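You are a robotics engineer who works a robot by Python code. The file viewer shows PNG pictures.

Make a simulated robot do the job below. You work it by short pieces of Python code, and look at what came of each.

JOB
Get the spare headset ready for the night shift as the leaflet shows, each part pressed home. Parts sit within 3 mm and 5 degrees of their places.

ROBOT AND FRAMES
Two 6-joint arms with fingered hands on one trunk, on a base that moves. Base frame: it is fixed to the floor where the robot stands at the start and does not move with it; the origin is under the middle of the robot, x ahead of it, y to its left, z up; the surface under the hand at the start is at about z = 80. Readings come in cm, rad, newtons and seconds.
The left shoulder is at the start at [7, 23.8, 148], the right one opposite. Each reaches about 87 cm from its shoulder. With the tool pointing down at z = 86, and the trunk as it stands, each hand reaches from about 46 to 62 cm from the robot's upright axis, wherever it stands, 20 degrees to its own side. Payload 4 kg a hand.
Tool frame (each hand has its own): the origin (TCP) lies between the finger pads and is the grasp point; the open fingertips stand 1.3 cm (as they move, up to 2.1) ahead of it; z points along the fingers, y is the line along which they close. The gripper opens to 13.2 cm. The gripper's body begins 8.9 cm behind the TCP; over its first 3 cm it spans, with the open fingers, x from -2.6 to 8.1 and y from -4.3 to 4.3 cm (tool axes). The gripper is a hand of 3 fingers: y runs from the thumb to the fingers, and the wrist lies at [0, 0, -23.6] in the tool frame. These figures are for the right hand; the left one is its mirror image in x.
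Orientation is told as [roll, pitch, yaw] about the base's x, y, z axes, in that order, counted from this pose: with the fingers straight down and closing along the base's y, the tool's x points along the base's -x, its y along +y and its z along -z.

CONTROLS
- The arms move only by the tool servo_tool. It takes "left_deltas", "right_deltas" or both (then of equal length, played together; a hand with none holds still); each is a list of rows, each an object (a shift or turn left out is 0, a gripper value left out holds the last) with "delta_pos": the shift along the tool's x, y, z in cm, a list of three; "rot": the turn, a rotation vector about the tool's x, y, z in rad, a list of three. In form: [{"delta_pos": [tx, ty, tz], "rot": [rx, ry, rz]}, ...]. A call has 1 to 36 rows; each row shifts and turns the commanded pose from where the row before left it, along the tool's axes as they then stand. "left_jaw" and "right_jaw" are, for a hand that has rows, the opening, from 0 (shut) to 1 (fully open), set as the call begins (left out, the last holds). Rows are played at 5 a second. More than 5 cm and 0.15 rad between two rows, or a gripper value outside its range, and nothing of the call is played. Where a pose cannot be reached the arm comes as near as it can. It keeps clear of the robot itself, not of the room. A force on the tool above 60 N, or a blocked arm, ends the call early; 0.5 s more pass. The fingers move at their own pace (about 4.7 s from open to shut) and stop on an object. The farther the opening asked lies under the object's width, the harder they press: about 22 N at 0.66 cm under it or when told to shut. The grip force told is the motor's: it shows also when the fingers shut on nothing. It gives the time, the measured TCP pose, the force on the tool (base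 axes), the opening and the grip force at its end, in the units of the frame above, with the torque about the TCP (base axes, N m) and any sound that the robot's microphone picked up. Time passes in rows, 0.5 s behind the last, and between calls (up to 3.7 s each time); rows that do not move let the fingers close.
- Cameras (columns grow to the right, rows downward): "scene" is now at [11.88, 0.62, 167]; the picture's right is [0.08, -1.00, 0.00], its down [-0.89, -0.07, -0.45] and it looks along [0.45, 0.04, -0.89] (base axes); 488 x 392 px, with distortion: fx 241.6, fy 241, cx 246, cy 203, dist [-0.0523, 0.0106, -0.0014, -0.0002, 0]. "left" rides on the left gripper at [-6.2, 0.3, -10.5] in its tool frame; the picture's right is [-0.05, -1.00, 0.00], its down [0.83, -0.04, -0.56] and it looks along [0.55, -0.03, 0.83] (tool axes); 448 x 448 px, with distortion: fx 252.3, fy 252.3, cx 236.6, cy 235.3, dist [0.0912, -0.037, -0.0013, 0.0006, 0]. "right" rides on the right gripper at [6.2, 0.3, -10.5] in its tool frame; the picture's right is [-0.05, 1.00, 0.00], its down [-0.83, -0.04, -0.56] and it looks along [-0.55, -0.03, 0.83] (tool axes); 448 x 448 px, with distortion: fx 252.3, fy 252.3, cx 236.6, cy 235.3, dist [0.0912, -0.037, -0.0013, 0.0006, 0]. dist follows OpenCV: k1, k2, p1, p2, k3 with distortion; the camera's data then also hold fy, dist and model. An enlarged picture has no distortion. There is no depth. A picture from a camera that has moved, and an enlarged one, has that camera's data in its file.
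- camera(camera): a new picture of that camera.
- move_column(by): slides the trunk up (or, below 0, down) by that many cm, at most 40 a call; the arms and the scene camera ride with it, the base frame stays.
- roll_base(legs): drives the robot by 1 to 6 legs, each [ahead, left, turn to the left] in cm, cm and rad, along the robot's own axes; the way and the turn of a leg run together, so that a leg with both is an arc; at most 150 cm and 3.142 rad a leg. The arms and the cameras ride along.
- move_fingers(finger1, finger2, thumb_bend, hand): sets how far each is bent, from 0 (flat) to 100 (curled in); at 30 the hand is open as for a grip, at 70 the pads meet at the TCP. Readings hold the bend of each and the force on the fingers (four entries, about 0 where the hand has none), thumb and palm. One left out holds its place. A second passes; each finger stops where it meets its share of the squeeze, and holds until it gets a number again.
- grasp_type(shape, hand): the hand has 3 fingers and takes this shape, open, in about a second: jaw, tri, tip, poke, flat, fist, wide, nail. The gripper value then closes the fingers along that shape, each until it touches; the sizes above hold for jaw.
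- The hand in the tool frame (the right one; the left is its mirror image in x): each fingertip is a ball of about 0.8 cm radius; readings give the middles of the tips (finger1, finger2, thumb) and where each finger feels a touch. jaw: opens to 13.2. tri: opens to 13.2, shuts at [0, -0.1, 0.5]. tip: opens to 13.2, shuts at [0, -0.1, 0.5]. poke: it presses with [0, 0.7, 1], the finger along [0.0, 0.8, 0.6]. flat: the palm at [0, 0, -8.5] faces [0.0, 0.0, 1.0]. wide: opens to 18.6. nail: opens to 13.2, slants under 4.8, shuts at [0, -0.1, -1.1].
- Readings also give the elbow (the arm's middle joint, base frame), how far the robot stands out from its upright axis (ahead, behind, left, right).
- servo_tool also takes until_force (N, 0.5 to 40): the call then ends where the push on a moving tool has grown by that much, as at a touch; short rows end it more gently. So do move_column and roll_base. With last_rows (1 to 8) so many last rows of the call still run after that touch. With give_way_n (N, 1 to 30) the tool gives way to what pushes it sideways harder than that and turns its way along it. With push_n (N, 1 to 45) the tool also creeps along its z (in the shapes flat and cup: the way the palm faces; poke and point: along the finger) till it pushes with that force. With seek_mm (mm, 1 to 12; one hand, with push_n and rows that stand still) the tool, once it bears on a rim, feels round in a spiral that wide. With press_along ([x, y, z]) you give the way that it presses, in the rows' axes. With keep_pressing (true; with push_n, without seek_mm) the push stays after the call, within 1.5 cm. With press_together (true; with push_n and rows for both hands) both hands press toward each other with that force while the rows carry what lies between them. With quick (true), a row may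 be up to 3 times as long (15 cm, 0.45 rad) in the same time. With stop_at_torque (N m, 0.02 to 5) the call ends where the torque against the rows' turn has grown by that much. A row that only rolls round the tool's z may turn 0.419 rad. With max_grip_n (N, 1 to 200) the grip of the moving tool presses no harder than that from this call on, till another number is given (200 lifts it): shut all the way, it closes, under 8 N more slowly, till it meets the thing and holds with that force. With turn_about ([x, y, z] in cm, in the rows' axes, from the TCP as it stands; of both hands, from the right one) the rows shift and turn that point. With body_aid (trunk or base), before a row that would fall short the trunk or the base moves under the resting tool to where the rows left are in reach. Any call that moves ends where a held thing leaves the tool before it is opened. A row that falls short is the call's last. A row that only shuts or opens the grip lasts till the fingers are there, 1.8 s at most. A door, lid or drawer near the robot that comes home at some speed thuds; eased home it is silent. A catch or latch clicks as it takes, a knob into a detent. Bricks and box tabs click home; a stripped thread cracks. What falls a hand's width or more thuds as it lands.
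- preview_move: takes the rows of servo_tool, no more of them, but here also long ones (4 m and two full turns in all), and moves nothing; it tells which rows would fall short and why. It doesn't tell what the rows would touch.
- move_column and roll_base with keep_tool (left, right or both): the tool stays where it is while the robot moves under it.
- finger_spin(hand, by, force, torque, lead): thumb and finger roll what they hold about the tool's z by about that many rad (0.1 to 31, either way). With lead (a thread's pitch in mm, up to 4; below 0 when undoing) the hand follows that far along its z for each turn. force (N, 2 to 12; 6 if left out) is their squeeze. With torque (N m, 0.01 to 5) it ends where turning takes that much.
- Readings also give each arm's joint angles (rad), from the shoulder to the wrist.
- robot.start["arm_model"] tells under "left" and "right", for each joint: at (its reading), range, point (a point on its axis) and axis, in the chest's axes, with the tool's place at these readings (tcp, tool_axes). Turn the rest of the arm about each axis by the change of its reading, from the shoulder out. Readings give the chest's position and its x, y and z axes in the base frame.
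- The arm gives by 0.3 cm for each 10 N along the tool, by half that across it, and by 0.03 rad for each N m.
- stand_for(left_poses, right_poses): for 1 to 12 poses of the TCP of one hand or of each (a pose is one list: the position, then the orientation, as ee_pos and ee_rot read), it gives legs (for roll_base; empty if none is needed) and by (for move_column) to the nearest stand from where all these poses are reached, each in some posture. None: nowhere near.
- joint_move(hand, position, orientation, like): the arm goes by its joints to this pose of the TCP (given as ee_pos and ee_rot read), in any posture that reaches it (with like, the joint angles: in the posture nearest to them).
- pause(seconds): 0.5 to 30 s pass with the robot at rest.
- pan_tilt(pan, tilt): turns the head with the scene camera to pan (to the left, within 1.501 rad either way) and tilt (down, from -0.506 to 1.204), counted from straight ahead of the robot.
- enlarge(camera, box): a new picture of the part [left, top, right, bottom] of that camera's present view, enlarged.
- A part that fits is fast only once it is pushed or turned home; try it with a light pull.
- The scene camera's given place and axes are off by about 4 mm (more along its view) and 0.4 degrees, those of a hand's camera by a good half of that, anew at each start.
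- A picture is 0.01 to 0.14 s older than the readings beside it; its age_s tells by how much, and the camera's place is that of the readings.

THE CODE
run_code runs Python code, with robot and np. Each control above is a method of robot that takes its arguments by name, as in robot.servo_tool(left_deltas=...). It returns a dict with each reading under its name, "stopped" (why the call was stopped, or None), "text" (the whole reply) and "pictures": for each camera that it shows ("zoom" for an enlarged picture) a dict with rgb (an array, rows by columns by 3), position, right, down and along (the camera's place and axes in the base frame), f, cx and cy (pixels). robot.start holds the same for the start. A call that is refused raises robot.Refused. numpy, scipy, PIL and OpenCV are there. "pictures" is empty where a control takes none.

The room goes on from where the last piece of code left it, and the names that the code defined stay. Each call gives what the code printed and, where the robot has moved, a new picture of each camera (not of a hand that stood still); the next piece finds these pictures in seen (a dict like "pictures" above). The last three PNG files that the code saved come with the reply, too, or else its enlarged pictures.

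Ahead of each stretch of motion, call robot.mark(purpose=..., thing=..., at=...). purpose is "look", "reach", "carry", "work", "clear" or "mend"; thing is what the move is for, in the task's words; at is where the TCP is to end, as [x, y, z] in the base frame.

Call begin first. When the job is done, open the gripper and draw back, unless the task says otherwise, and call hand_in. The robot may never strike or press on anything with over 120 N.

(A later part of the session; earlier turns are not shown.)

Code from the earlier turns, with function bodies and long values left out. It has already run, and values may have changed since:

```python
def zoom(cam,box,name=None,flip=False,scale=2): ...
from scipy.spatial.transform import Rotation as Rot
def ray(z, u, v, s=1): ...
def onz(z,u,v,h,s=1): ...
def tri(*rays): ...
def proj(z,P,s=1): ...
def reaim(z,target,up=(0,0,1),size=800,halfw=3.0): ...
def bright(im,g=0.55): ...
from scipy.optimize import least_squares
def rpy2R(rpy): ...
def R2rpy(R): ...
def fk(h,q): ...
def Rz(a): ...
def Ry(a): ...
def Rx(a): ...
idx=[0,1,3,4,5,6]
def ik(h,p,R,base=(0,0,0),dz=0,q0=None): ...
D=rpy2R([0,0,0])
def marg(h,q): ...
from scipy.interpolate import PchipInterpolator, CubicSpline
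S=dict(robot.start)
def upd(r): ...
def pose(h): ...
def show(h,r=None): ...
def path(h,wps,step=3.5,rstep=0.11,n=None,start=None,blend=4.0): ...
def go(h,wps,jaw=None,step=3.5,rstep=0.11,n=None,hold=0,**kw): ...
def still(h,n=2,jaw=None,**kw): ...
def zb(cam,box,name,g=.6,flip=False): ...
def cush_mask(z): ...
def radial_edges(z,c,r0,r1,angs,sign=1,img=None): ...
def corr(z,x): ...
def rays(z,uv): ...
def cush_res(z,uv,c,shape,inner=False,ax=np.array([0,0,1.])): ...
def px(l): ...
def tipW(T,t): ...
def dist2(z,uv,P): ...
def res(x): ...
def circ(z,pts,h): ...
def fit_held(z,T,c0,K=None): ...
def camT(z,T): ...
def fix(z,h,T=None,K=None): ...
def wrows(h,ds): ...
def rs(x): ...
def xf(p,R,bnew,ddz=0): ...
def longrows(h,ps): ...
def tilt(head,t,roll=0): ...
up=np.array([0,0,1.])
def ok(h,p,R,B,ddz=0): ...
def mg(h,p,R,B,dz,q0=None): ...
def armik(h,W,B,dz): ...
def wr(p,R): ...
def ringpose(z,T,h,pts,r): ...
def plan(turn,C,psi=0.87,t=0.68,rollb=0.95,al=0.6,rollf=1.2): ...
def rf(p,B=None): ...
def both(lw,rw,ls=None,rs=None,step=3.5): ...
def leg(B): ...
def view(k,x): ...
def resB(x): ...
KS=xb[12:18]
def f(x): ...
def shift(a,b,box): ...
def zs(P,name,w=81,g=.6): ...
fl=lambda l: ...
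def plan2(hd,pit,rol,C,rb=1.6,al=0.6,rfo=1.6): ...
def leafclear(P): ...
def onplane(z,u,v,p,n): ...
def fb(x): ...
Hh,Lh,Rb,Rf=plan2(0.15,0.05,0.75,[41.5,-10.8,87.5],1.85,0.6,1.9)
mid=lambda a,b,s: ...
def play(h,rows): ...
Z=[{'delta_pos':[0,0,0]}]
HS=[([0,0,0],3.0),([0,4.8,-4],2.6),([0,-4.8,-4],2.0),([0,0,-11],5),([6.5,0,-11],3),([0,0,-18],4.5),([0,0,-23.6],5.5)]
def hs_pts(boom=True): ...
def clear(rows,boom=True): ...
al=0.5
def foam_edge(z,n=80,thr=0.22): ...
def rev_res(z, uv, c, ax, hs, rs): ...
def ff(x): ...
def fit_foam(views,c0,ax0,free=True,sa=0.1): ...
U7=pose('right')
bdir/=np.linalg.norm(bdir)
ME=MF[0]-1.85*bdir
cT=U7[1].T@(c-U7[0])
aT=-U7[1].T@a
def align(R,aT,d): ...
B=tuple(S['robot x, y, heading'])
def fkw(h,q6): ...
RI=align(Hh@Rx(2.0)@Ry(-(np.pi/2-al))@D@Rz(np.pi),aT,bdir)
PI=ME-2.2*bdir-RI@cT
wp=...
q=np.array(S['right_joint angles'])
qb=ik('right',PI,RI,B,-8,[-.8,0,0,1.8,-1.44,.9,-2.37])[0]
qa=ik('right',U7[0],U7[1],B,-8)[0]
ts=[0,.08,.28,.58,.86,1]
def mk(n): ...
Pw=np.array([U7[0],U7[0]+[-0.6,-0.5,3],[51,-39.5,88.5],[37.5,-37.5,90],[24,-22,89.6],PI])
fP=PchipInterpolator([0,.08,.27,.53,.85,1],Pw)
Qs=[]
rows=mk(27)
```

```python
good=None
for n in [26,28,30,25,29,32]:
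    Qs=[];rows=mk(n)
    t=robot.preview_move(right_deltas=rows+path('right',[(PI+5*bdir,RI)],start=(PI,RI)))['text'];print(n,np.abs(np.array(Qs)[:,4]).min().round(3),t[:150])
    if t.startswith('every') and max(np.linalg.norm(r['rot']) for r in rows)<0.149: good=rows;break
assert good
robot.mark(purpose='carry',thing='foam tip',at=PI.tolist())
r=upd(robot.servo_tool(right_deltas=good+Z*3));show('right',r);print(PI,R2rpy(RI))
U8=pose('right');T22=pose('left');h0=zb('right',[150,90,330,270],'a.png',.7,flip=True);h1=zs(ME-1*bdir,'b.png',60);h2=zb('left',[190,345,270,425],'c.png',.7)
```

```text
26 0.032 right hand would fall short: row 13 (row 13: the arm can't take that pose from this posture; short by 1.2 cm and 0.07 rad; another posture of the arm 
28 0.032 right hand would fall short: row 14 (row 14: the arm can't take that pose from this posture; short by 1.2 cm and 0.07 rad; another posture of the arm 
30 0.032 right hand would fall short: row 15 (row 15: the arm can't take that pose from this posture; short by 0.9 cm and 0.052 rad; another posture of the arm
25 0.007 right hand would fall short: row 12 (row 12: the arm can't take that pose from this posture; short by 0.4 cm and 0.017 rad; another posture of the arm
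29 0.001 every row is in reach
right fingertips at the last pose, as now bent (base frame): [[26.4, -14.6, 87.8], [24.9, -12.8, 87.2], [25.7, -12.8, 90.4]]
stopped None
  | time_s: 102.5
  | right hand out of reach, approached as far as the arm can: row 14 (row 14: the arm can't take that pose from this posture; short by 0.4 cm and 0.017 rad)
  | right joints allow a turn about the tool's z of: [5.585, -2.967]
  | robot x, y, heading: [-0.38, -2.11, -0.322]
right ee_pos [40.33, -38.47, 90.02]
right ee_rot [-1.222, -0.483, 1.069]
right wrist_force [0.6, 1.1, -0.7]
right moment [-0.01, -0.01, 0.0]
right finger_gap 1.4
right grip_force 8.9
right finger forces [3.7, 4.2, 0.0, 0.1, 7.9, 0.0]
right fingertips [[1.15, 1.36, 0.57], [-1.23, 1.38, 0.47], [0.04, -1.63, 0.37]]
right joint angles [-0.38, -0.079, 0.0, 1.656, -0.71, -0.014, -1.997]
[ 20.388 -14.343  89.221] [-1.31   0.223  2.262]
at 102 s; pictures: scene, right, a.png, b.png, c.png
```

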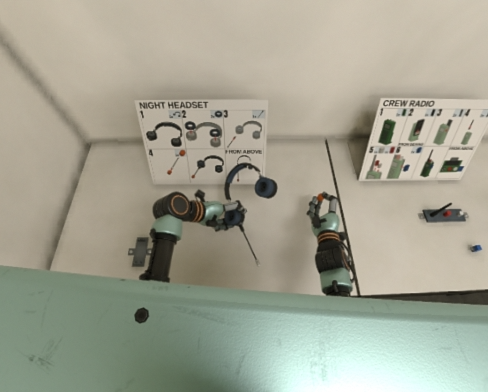

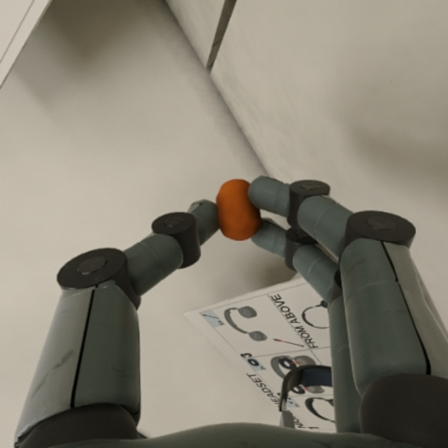

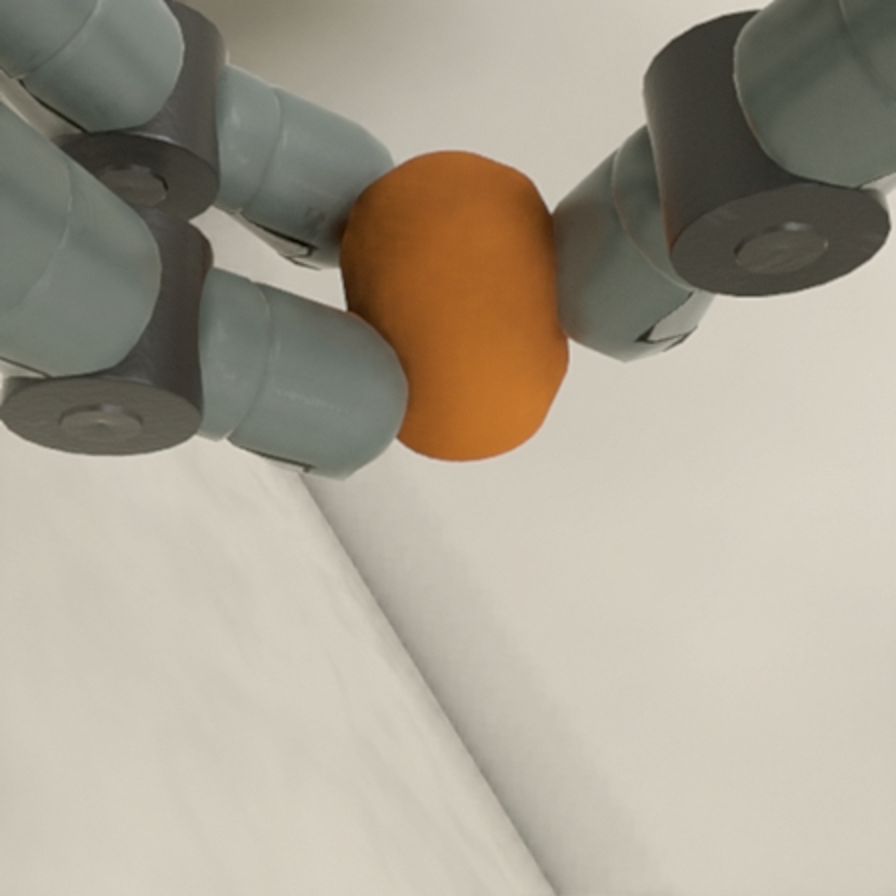

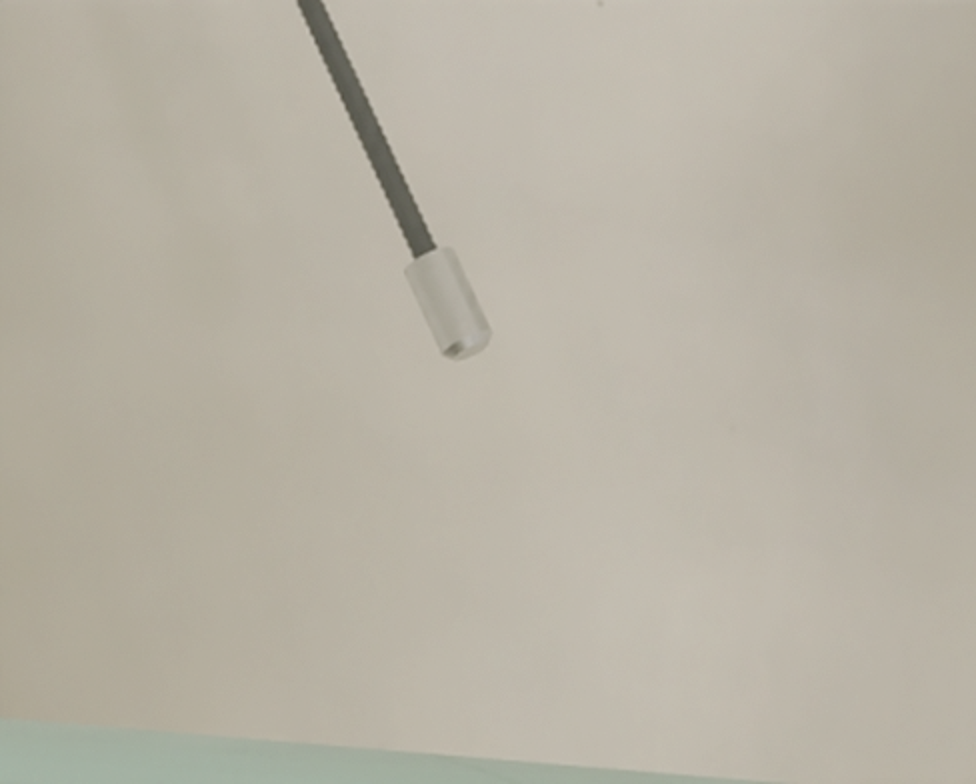

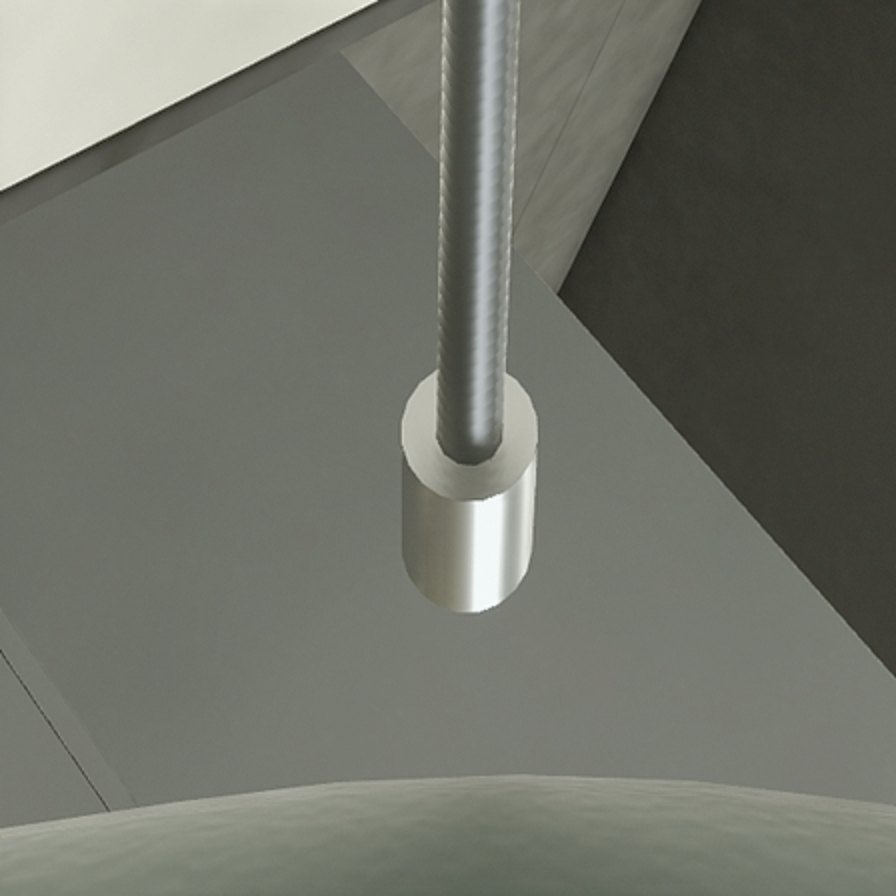

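```python
hs_=zs(U8[0],'b.png',40)
c,a,e=fit_foam([(fix(h0,'right',U8),foam_edge(h0,120))],U8[0]+U8[1]@cT,-U8[1]@aT);cT=U8[1].T@(c-U8[0]);aT=-U8[1].T@a;print(cT,aT,e)
RI=align(Hh@Rx(2.0)@Ry(-(np.pi/2-al))@D@Rz(np.pi),aT,bdir);PI=ME-1.6*bdir-RI@cT
qb=ik('right',PI,RI,B,-8,[-.8,0,0,1.8,-1.44,.9,-2.37])[0];qa=np.array(S['right_joint angles'])[idx]
fP=PchipInterpolator([0,.45,.8,1],np.array([U8[0],[29.5,-29,90],[22.5,-19.5,89.5],PI]))
def mk2(n):
    w=np.minimum(np.minimum(np.arange(n)+2,n-np.arange(n)),3).astype(float);ss=np.cumsum(w)/w.sum()
    Ea=Rot.from_matrix(U8[1]@fkw('right',qa)[1].T).as_rotvec();Eb=Rot.from_matrix(RI@fkw('right',qb)[1].T).as_rotvec();ps=[];x=qa[:3];dp=U8[0]-fkw('right',qa)[0]
    for s_ in ss:
        qw=qa[3:]+(qb-qa)[3:]*s_
        x=least_squares(lambda x:fkw('right',np.r_[x,qw])[0]+dp*(1-s_)-fP(s_),x).x
        ps.append((fP(s_),Rot.from_rotvec(Ea*(1-s_)+Eb*s_).as_matrix()@fkw('right',np.r_[x,qw])[1]))
    return longrows('right',ps)
rows=mk2(15);print(clear(rows),max(np.linalg.norm(r['rot']) for r in rows))
t=robot.preview_move(right_deltas=rows+path('right',[(PI+4.5*bdir,RI)],start=(PI,RI)))['text'];print(t)
assert t.startswith('every')
robot.mark(purpose='carry',thing='foam tip',at=PI.tolist())
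r=upd(robot.servo_tool(right_deltas=rows+Z*3));show('right',r);print(PI,R2rpy(RI))
U9=pose('right');T22=pose('left');h0=zb('right',[160,90,320,250],'a.png',.7,flip=True);h1=zs(ME-1*bdir,'b.png',60);h2=zb('left',[190,345,270,425],'c.png',.7)
```

```text
[ 0.68  -0.083  1.996] [ 0.483 -0.07   0.873] 0.6371315171398282
[12.  12.1 11.6 11.3 11.2 11.4 11.7  9.6  7.4  5.3  3.5  2.   1.   0.5
  0.4] 0.11701402691402917
every row is in reach
right fingertips at the last pose, as now bent (base frame): [[26.3, -14.5, 87.6], [24.8, -12.7, 87.1], [25.7, -12.6, 90.2]]
stopped None
  | time_s: 106.2
  | right joints allow a turn about the tool's z of: [5.236, -0.524]
  | robot x, y, heading: [-0.38, -2.11, -0.322]
right ee_pos [20.71, -14.03, 89.07]
right ee_rot [-1.287, 0.219, 2.277]
right wrist_force [-0.3, 0.1, 0.1]
right moment [-0.01, 0.0, -0.01]
right finger_gap 1.4
right grip_force 9.3
right finger forces [3.4, 4.3, 0.1, 0.0, 7.7, 0.1]
right fingertips [[1.15, 1.36, 0.57], [-1.23, 1.38, 0.47], [0.04, -1.63, 0.37]]
right joint angles [-0.801, -0.016, 0.0, 1.785, -1.487, 0.918, -2.332]
[ 20.887 -14.436  89.246] [-1.293  0.213  2.274]
at 106 s; pictures: scene, right, a.png, b.png, c.png
```

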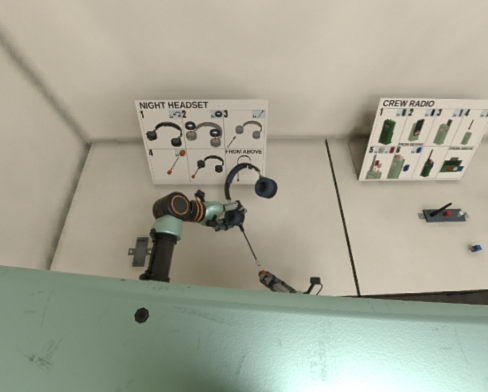

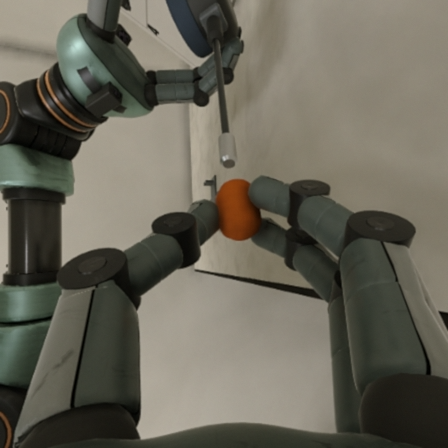

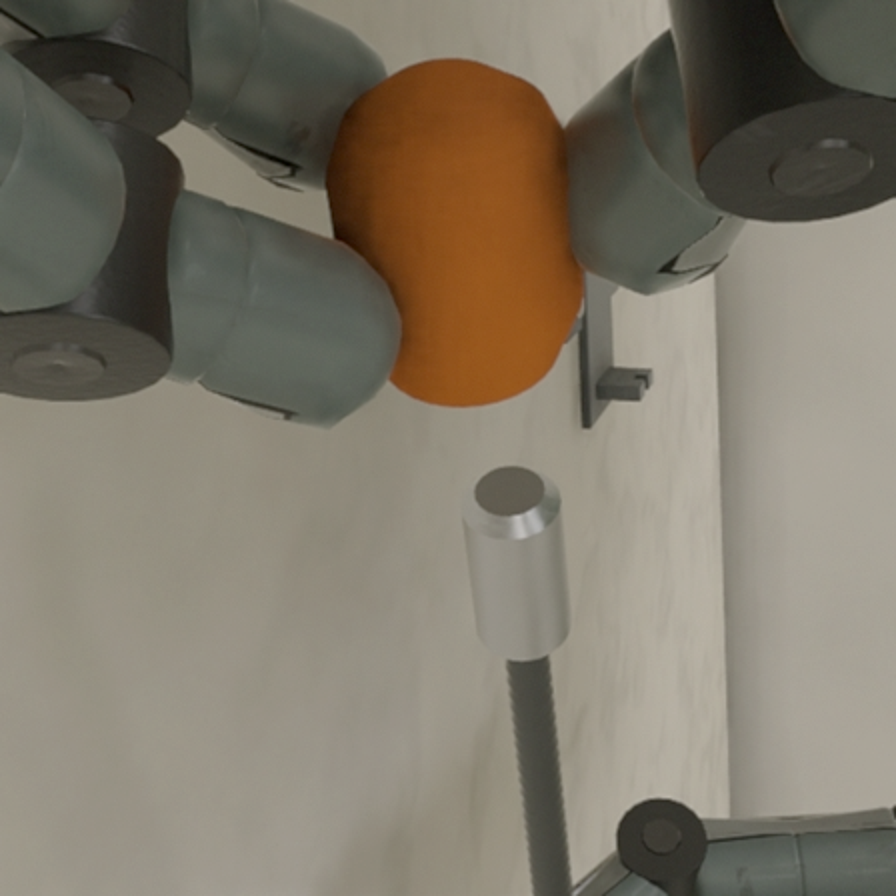

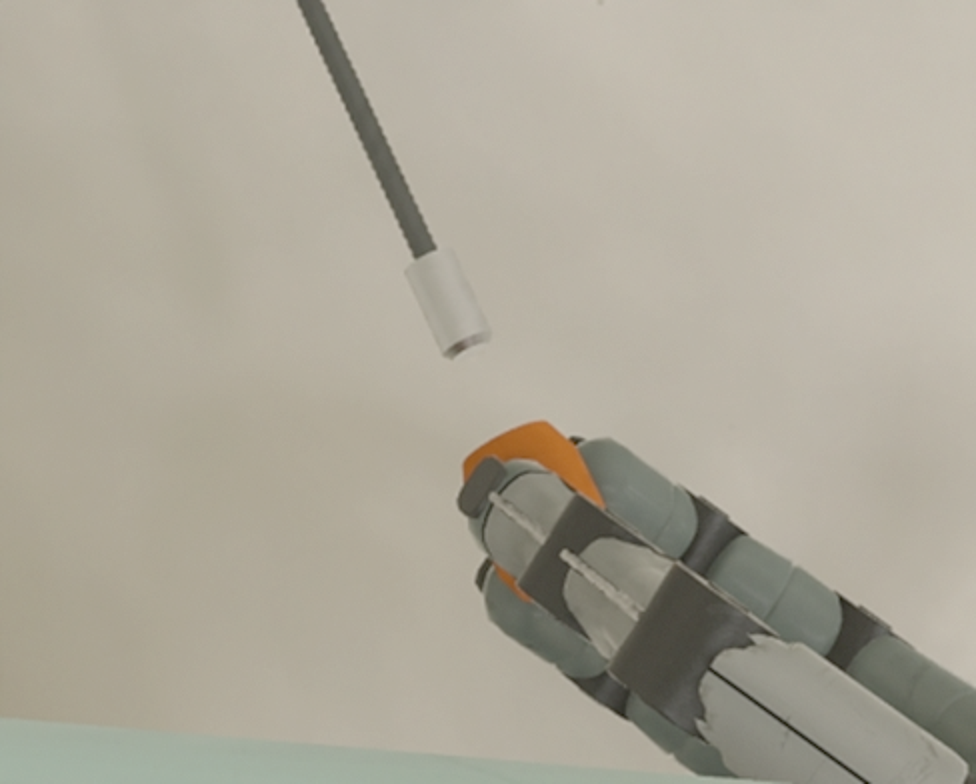

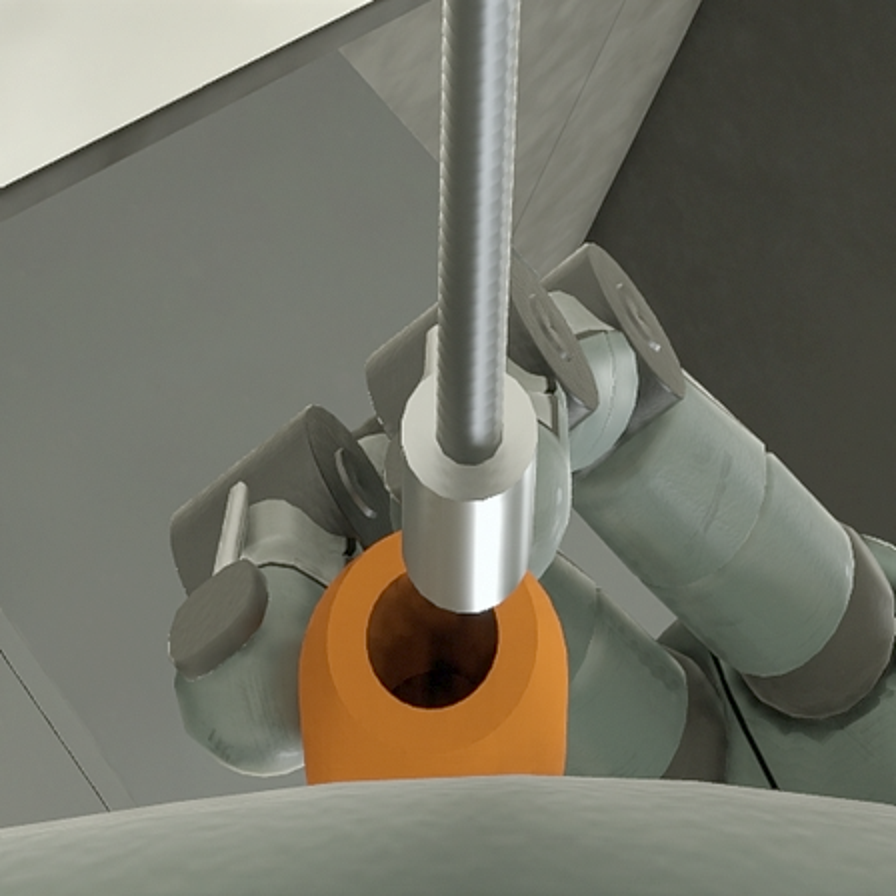

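```python
def shift_to(z,uv,P):
    o,d=ray(z,*uv,2);w=dict(z);w['position']=P-d*((P-o)@d);return w
def measure(h0,h1,h2,U,mic_r,mic_s,mouth_l,mouth_s):
    R_,S_,L_=fix(h0,'right',U),corr(h1,KS),fix(h2,'left',T22)
    mic_r=(895-mic_r[0],895-mic_r[1])
    print('mic',tri(ray(R_,*mic_r,2),ray(S_,*mic_s,2)),ME)
    R_=shift_to(R_,mic_r,ME);S_=shift_to(S_,mic_s,ME);L_=shift_to(L_,(469.5,432),ME+1.85*bdir)
    c,a,e=fit_foam([(R_,foam_edge(h0,120))],U[0]+U[1]@cT,-U[1]@aT,sa=0.03)
    uv=proj(R_,c,2)[0]
    Hb=np.stack([bdir,np.cross(up,bdir),np.cross(bdir,np.cross(up,bdir))],1)
    for nm,rs in [('RS',(ray(R_,*uv,2),ray(S_,*mouth_s,2))),('RL',(ray(R_,*uv,2),ray(L_,*mouth_l,2))),('LS',(ray(S_,*mouth_s,2),ray(L_,*mouth_l,2))),('all',(ray(R_,*uv,2),ray(S_,*mouth_s,2),ray(L_,*mouth_l,2)))]:
        m,e=tri(*rs);print(nm,Hb.T@(ME-m),e)
    print('axis',Hb.T@-a)
    return m,-a,Hb,(R_,S_,L_)
m,a,Hb,(R_,S_,L_)=measure(h0,h1,h2,U9,(510,491),(468,352),(432,639),(505,442))
print('hole bottom predicted',proj(L_,np.array([m-1.9*bdir,m-1.9*a]),2),'rod in right cam',895-proj(R_,np.array([ME+1.85*bdir,ME+6*bdir]),2))
print('rim dir in scene',np.degrees(np.arctan2(421-461,543-466)),[np.degrees(np.arctan2(*(proj(S_,m-Hb[:,1],2)-proj(S_,m+Hb[:,1],2))[0][::-1]))])
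```

```text
mic (array([ 24.368, -13.271,  88.95 ]), [0.031, 0.031]) [ 24.436 -13.493  88.829]
RS [ 1.681 -0.063  0.246] [0.029, 0.029]
RL [ 1.68  -0.103  0.266] [0.004, 0.004]
LS [ 1.661 -0.074  0.26 ] [0.031, 0.031]
all [ 1.675 -0.08   0.259] [0.022, 0.041, 0.023]
axis [ 1.     0.015 -0.   ]
hole bottom predicted [[433.307 744.157]
 [435.807 741.713]] rod in right cam [[524.718 625.454]
 [552.278 877.226]]
rim dir in scene -27.45099777093223 [np.float64(-24.24901161398056)]
at 106 s; pictures: none, as the robot has not moved
```

```python
mouth=U9[0]+U9[1]@cT
Rn=Rot.from_rotvec(-0.04*Hb[:,2]).as_matrix()@U9[1];Pn=mouth+(ME-m)-0.35*bdir-Rn@cT
r=go('right',[(Pn,Rn)],n=3,hold=3);show('right',r)
U10=pose('right');h3=zb('right',[160,90,320,250],'a.png',.7,flip=True);h4=zs(ME-1*bdir,'b.png',60,.9);h5=zb('left',[190,345,270,425],'c.png',.7)
```

```text
stopped None
  | time_s: 107.5
  | right joints allow a turn about the tool's z of: [5.236, -0.698]
  | robot x, y, heading: [-0.38, -2.11, -0.322]
right ee_pos [22.08, -13.9, 89.27]
right ee_rot [-1.291, 0.222, 2.23]
right wrist_force [0.1, -0.3, 0.1]
right moment [0.0, 0.01, -0.02]
right finger_gap 1.4
right grip_force 9.5
right finger forces [3.4, 4.3, 0.0, 0.0, 7.7, 0.0]
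right fingertips [[1.15, 1.36, 0.57], [-1.23, 1.38, 0.47], [0.04, -1.63, 0.37]]
right joint angles [-0.798, -0.058, 0.0, 1.787, -1.503, 0.892, -2.335]
at 108 s; pictures: scene, right, a.png, b.png, c.png
```

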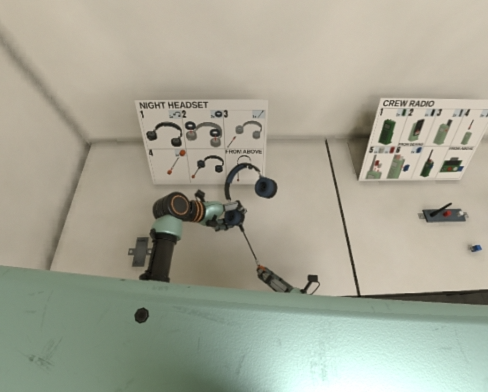

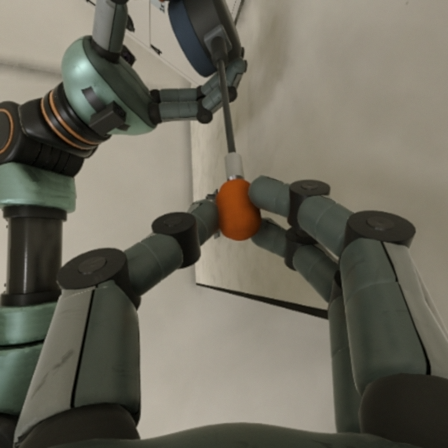

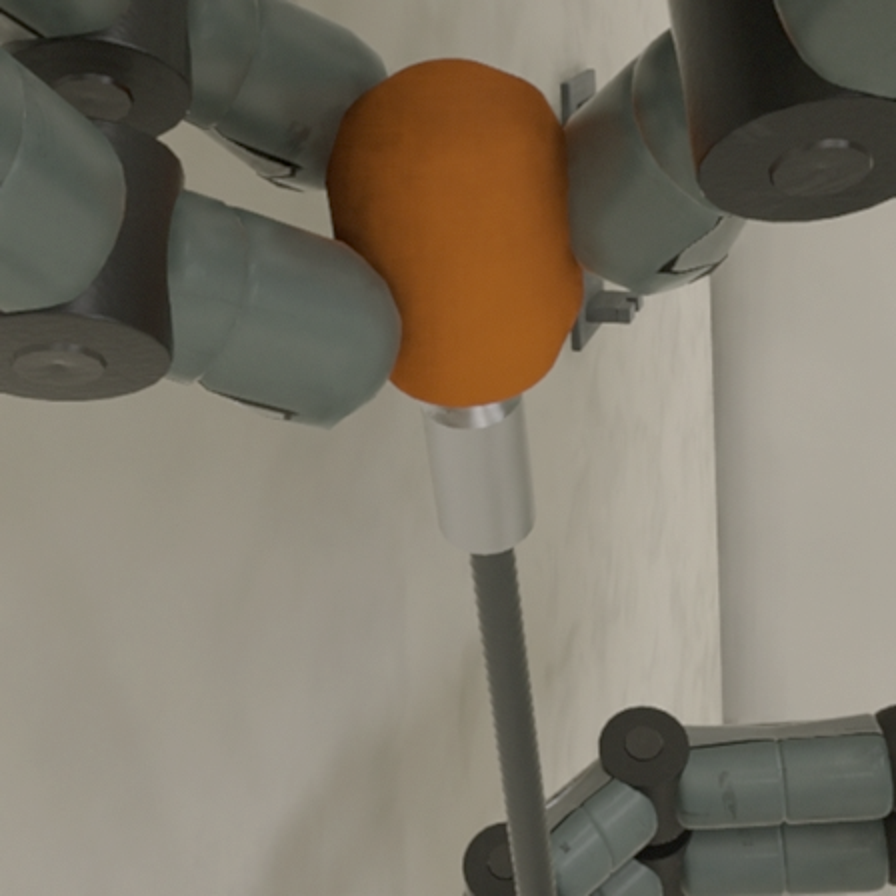

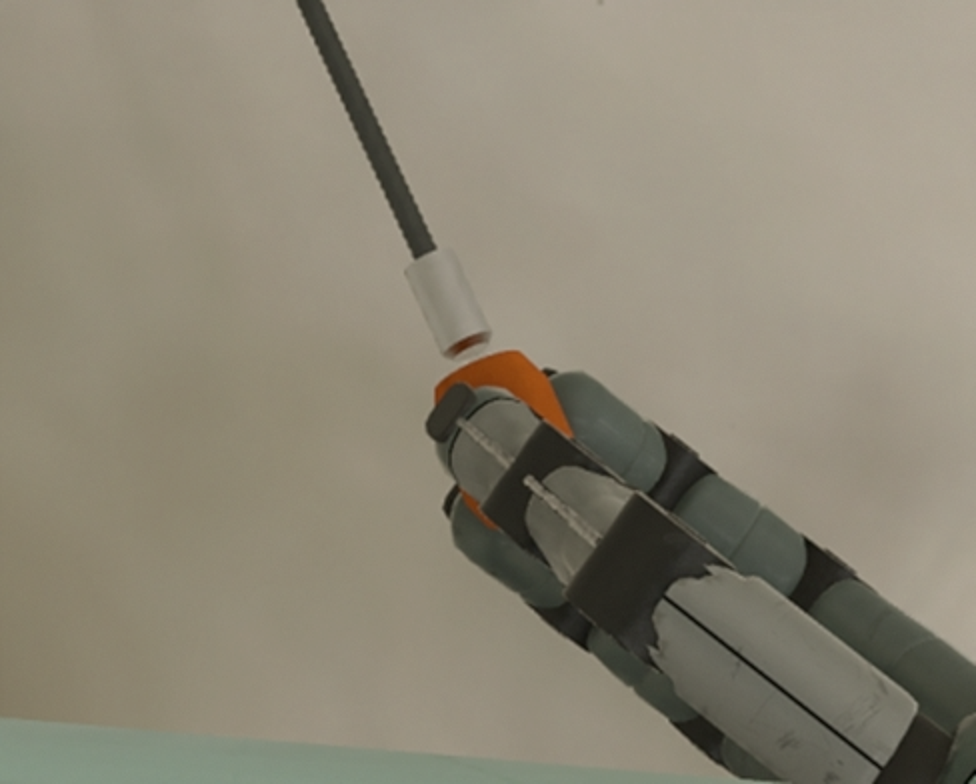

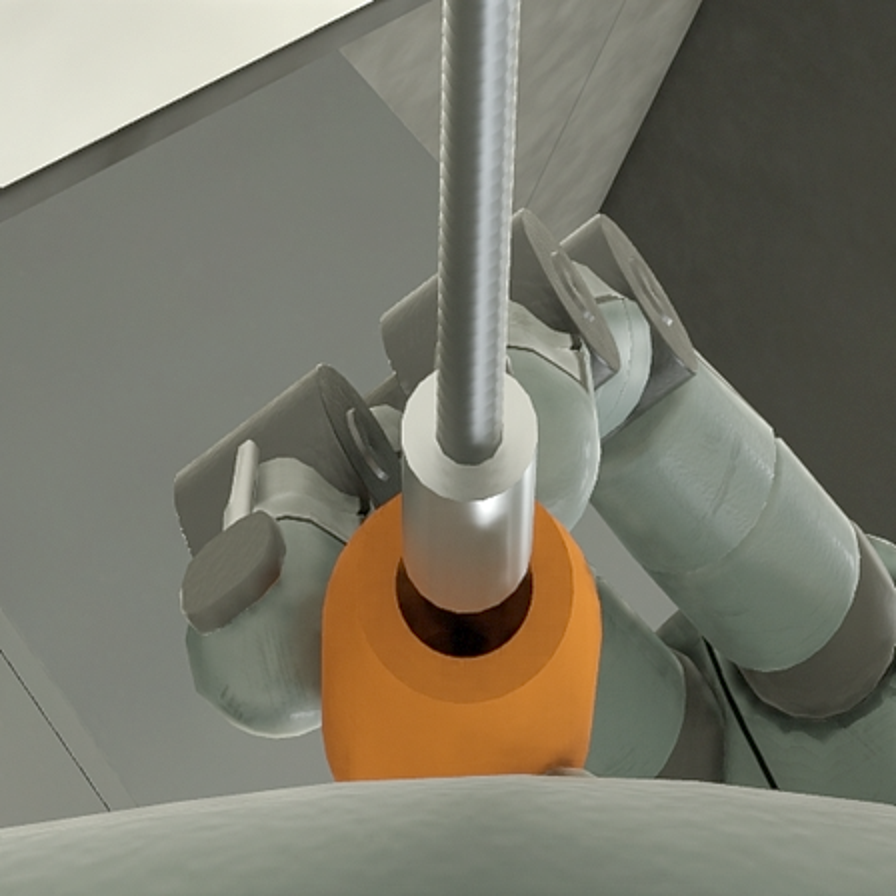

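```python
robot.mark(purpose='work',thing='foam tip',at=(U10[0]+2.4*bdir).tolist())
r=upd(robot.servo_tool(right_deltas=wrows('right',[0.15*bdir+up*0.03]+[0.15*bdir]*17),until_force=8));show('right',r);show('left');print(Hb.T@(pose('right')[0]-U10[0]))
U11=pose('right');h6=zb('right',[160,90,320,250],'a.png',.7,flip=True);h7=zs(ME-1*bdir,'b.png',60,.9);h8=zb('left',[190,345,270,425],'c.png',.7)
```

```text
stopped None
  | time_s: 111.6
  | right joints allow a turn about the tool's z of: [5.236, -0.698]
  | robot x, y, heading: [-0.38, -2.11, -0.322]
  | heard: snap
right ee_pos [24.47, -13.44, 89.07]
right ee_rot [-1.287, 0.221, 2.233]
right wrist_force [-4.8, -0.6, 0.6]
right moment [-0.05, -0.01, 0.02]
right finger_gap 1.53
right grip_force 12.8
right finger forces [4.6, 6.9, 0.0, 0.0, 10.8, 0.0]
right fingertips [[1.15, 1.36, 0.57], [-1.23, 1.38, 0.47], [0.02, -1.51, 0.26]]
right joint angles [-0.74, -0.096, 0.0, 1.77, -1.576, 0.895, -2.281]
left ee_pos [41.69, -10.64, 87.85]
left ee_rot [-0.752, 0.046, 0.15]
left wrist_force [4.7, 0.6, -1.6]
left moment [0.09, -0.01, -0.01]
left finger_gap 5.03
left grip_force 22.1
left finger forces [11.4, 10.7, 0.1, 0.1, 19.7, 0.1]
left fingertips [[-1.2, 3.42, 0.53], [1.22, 3.26, 0.61], [0.02, -3.37, 0.4]]
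left joint angles [-0.185, -0.129, 0.0, 1.758, 0.588, -1.304, 1.936]
[ 2.441  0.052 -0.04 ]
at 112 s; pictures: scene, right, a.png, b.png, c.png
```

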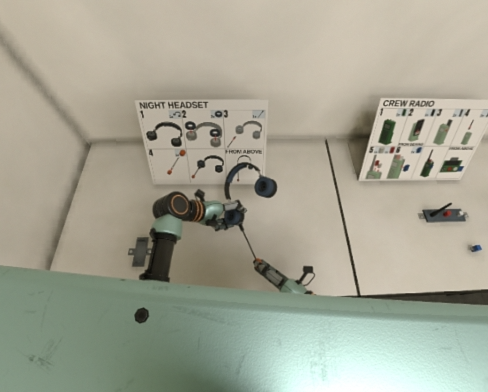

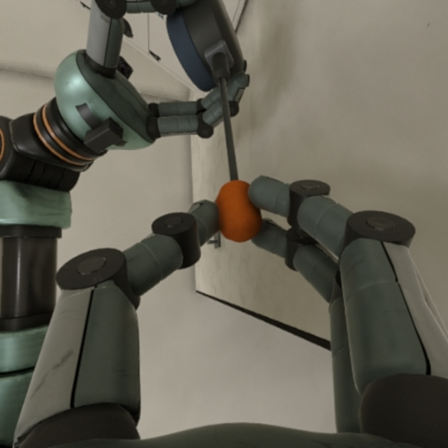

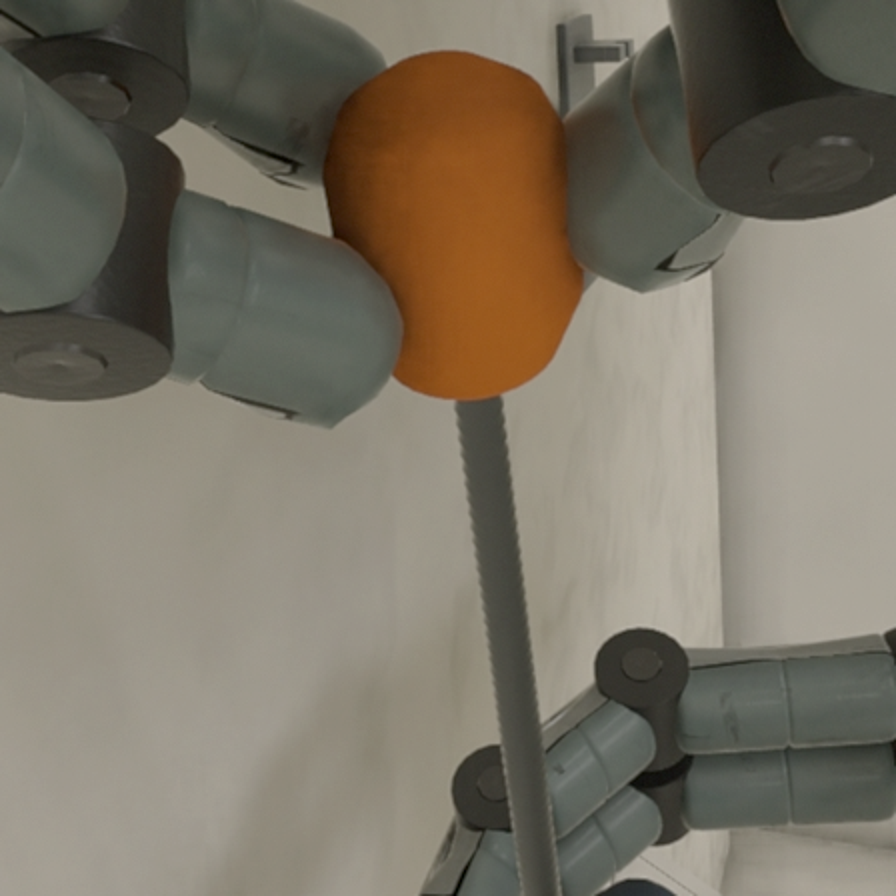

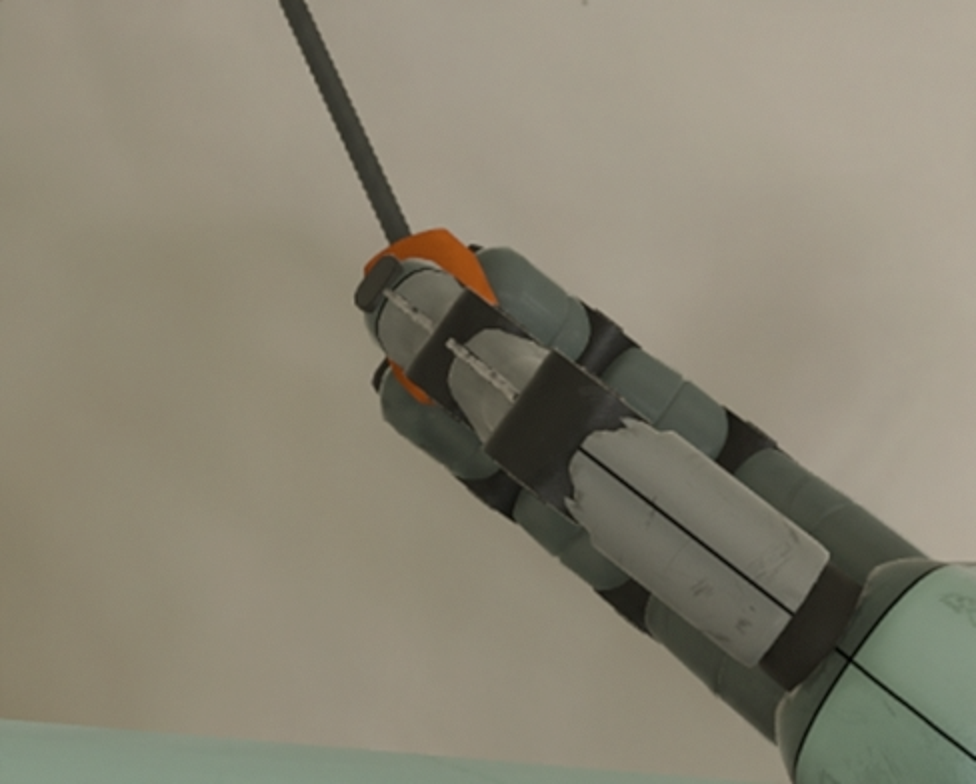

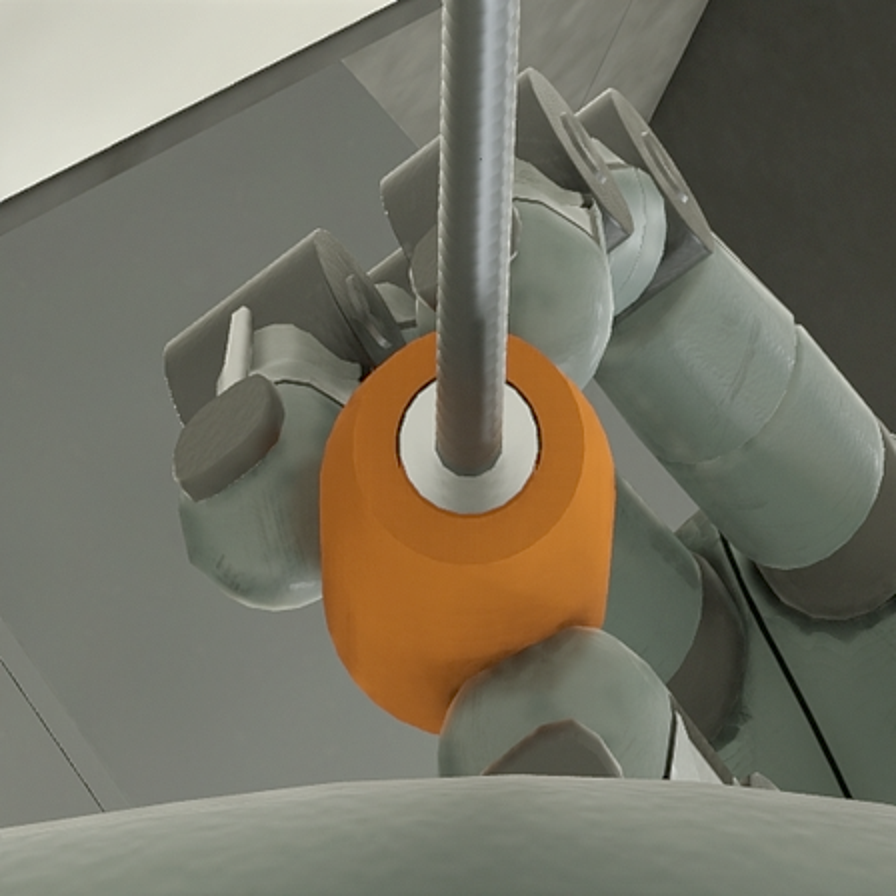

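```python
robot.mark(purpose='work',thing='foam tip (light pull)',at=(U11[0]-0.58*bdir).tolist())
r=upd(robot.servo_tool(right_deltas=wrows('right',[-0.145*bdir]*4)+Z*4));show('right',r);print(Hb.T@S['right_mean force'],Hb.T@S['left_mean force'])
h7=zs(ME-1*bdir,'b.png',60,.9);h8=zb('left',[190,345,270,425],'c.png',.7)
```

```text
stopped None
  | time_s: 113.3
  | right joints allow a turn about the tool's z of: [5.236, -0.698]
  | robot x, y, heading: [-0.38, -2.11, -0.322]
right ee_pos [24.21, -13.6, 89.16]
right ee_rot [-1.289, 0.223, 2.232]
right wrist_force [0.1, 0.5, -0.8]
right moment [0.02, 0.01, 0.0]
right finger_gap 1.38
right grip_force 9.4
right finger forces [3.1, 4.8, 0.0, 0.0, 7.7, 0.0]
right fingertips [[1.15, 1.36, 0.57], [-1.23, 1.38, 0.47], [0.02, -1.57, 0.39]]
right joint angles [-0.747, -0.087, 0.0, 1.775, -1.564, 0.894, -2.286]
[ 0.754  0.353 -0.49 ] [-0.882 -0.233 -1.098]
at 113 s; pictures: scene, right, b.png, c.png
```

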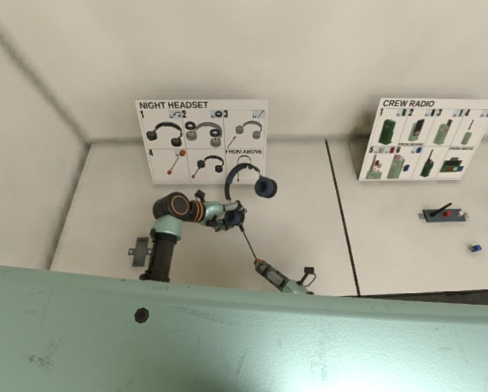

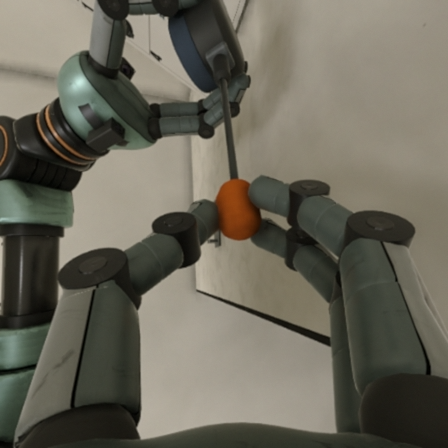

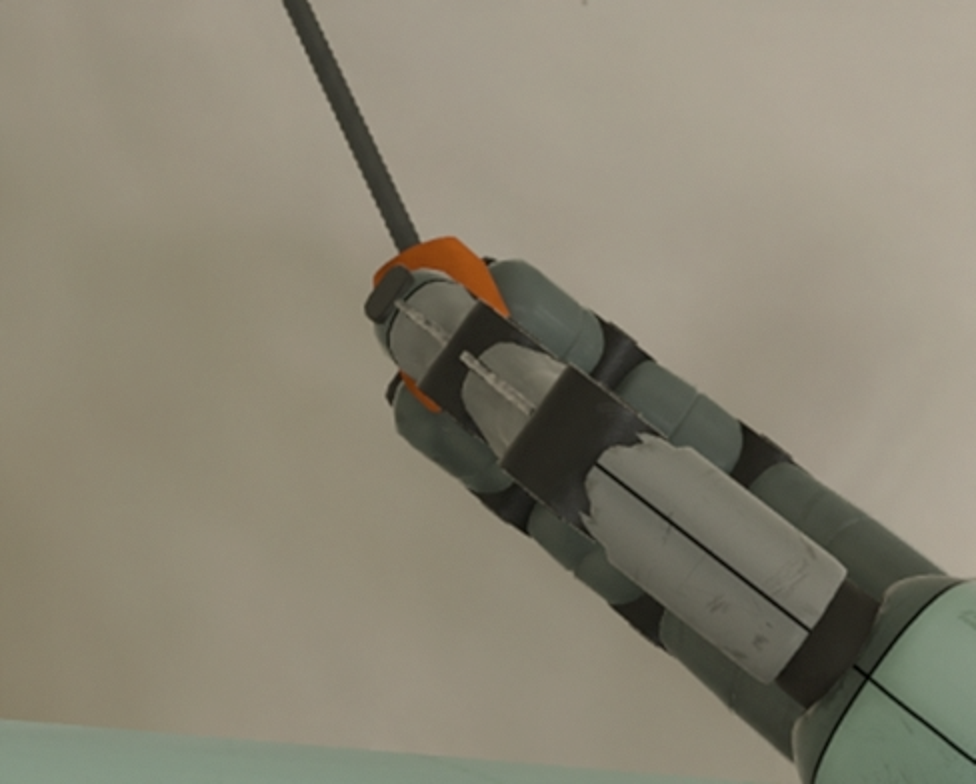

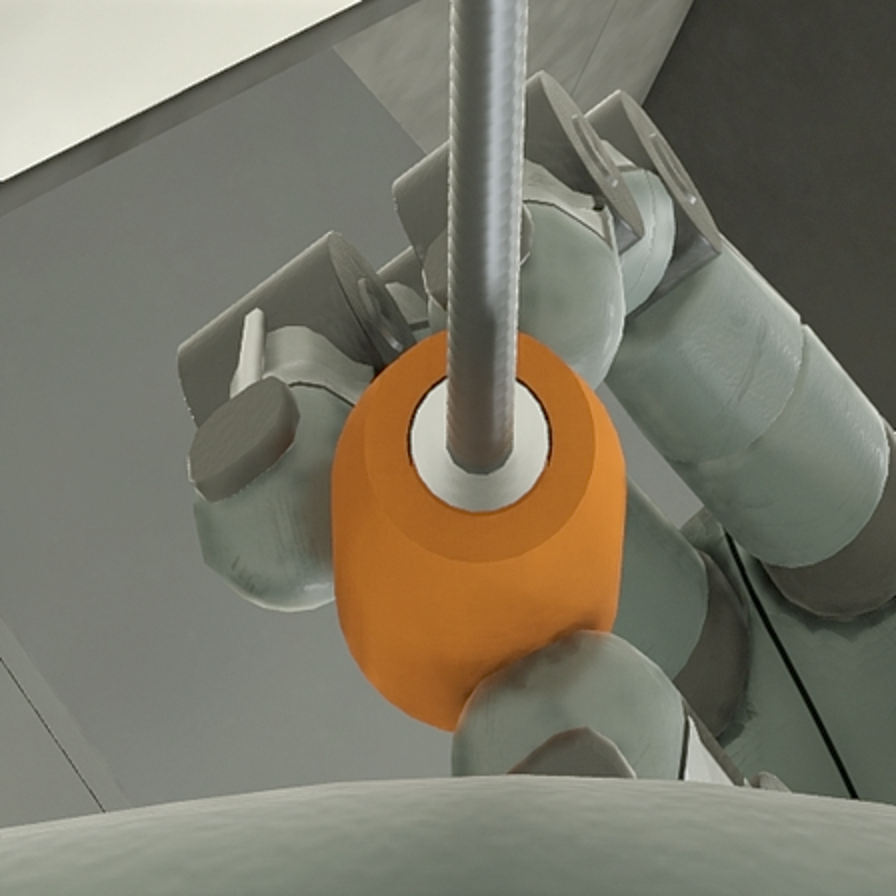

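```python
pr,Rr_=pose('right');pl,Rl=pose('left')
rw=[(pr-4*Rr_[:,2],Rr_),([17,-26,97],Rr_)]
Pd=np.array([43.9,4.45,82.1]);Rd=Rz(-0.228)@D
lw=[(pl+(Pd-pl)*0.85+up*1.5,mid(Rl,Rd,0.85)),(Pd+up*0.9,Rd),(Pd,Rd)]
t1=robot.preview_move(right_deltas=path('right',rw))['text'];t2=robot.preview_move(left_deltas=path('left',lw,2.5,0.09))['text'];print(t1,t2,clear(path('right',rw)))
assert t1.startswith('every') and t2.startswith('every')
robot.mark(purpose='clear',thing='foam tip',at=rw[-1][0])
r=still('right',1,jaw=0.36);print([l for l in r['text'].split('\n') if 'heard' in l],S['right_finger_gap'])
r=go('right',rw,jaw=0.6,step=2.8);show('right',r)
if r['stopped'] is None:
    robot.mark(purpose='carry',thing='headset',at=[43.9,4.45,81.45])
    r=go('left',lw,step=2.5,rstep=0.09);show('left',r)
    if r['stopped'] is None and 'out of reach' not in r['text']:
        r=upd(robot.servo_tool(left_deltas=wrows('left',[[0,0,-0.12]]*8),until_force=2.5));show('left',r)
k0=zs(np.array([38,0,81]),'a.png',130)
```

```text
every row is in reach
right fingertips at the last pose, as now bent (base frame): [[18.0, -27.2, 95.8], [16.6, -25.3, 95.3], [17.5, -25.3, 98.4]] every row is in reach
left fingertips at the last pose, as now bent (base frame): [[46.0, 7.4, 81.6], [43.6, 7.9, 81.6], [43.3, 1.1, 81.7]] [-1.7  0.5  3.4  6.6  9.9 12.2 13.5]
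[] 4.72
stopped None
  | time_s: 117.2
  | right joints allow a turn about the tool's z of: [5.411, -0.524]
  | robot x, y, heading: [-0.38, -2.11, -0.322]
right ee_pos [17.02, -26.19, 96.92]
right ee_rot [-1.29, 0.223, 2.232]
right wrist_force [-0.5, -0.5, -0.2]
right moment [-0.02, 0.02, -0.01]
right finger_gap 7.78
right grip_force 0.0
right finger forces [0.0, 0.0, 0.0, 0.0, 0.0, 0.0]
right fingertips [[1.21, 4.6, 0.6], [-1.18, 4.62, 0.49], [-0.04, -4.95, 0.42]]
right joint angles [-1.005, 0.593, 0.0, 2.037, -0.834, 0.635, -2.435]
stopped None
  | time_s: 120.3
  | left joints allow a turn about the tool's z of: [4.538, -1.222]
  | robot x, y, heading: [-0.38, -2.11, -0.322]
left ee_pos [43.86, 4.48, 82.2]
left ee_rot [-0.003, 0.0, -0.224]
left wrist_force [-0.3, 0.9, -1.3]
left moment [0.07, 0.02, -0.04]
left finger_gap 5.03
left grip_force 22.2
left finger forces [10.4, 11.5, 0.0, 0.0, 20.7, 0.0]
left fingertips [[-1.23, 3.23, 0.53], [1.22, 3.26, 0.61], [0.02, -3.42, 0.41]]
left joint angles [-0.061, -0.108, 0.0, 1.656, -0.106, -1.593, 1.658]
stopped stopped in row 8 (left hand): the force on the tool changed by as much as was asked; the commanded pose now lies on the row's line, as far along as the tool got
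  | time_s: 122.3
  | left joints allow a turn about the tool's z of: [4.538, -1.222]
  | robot x, y, heading: [-0.38, -2.11, -0.322]
  | stopped in row 8 (left hand): the force on the tool changed by as much as was asked; the commanded pose now lies on the row's line, as far along as the tool got
left ee_pos [44.03, 4.38, 81.34]
left ee_rot [-0.003, 0.0, -0.224]
left wrist_force [0.8, 0.2, -1.0]
left moment [0.09, 0.0, 0.02]
left finger_gap 5.03
left grip_force 21.8
left finger forces [10.4, 11.5, 0.0, 0.1, 20.8, 0.0]
left fingertips [[-1.23, 3.23, 0.53], [1.22, 3.26, 0.61], [0.02, -3.42, 0.41]]
left joint angles [-0.056, -0.103, 0.0, 1.63, -0.101, -1.573, 1.662]
at 122 s; pictures: scene, right, left, a.png
```

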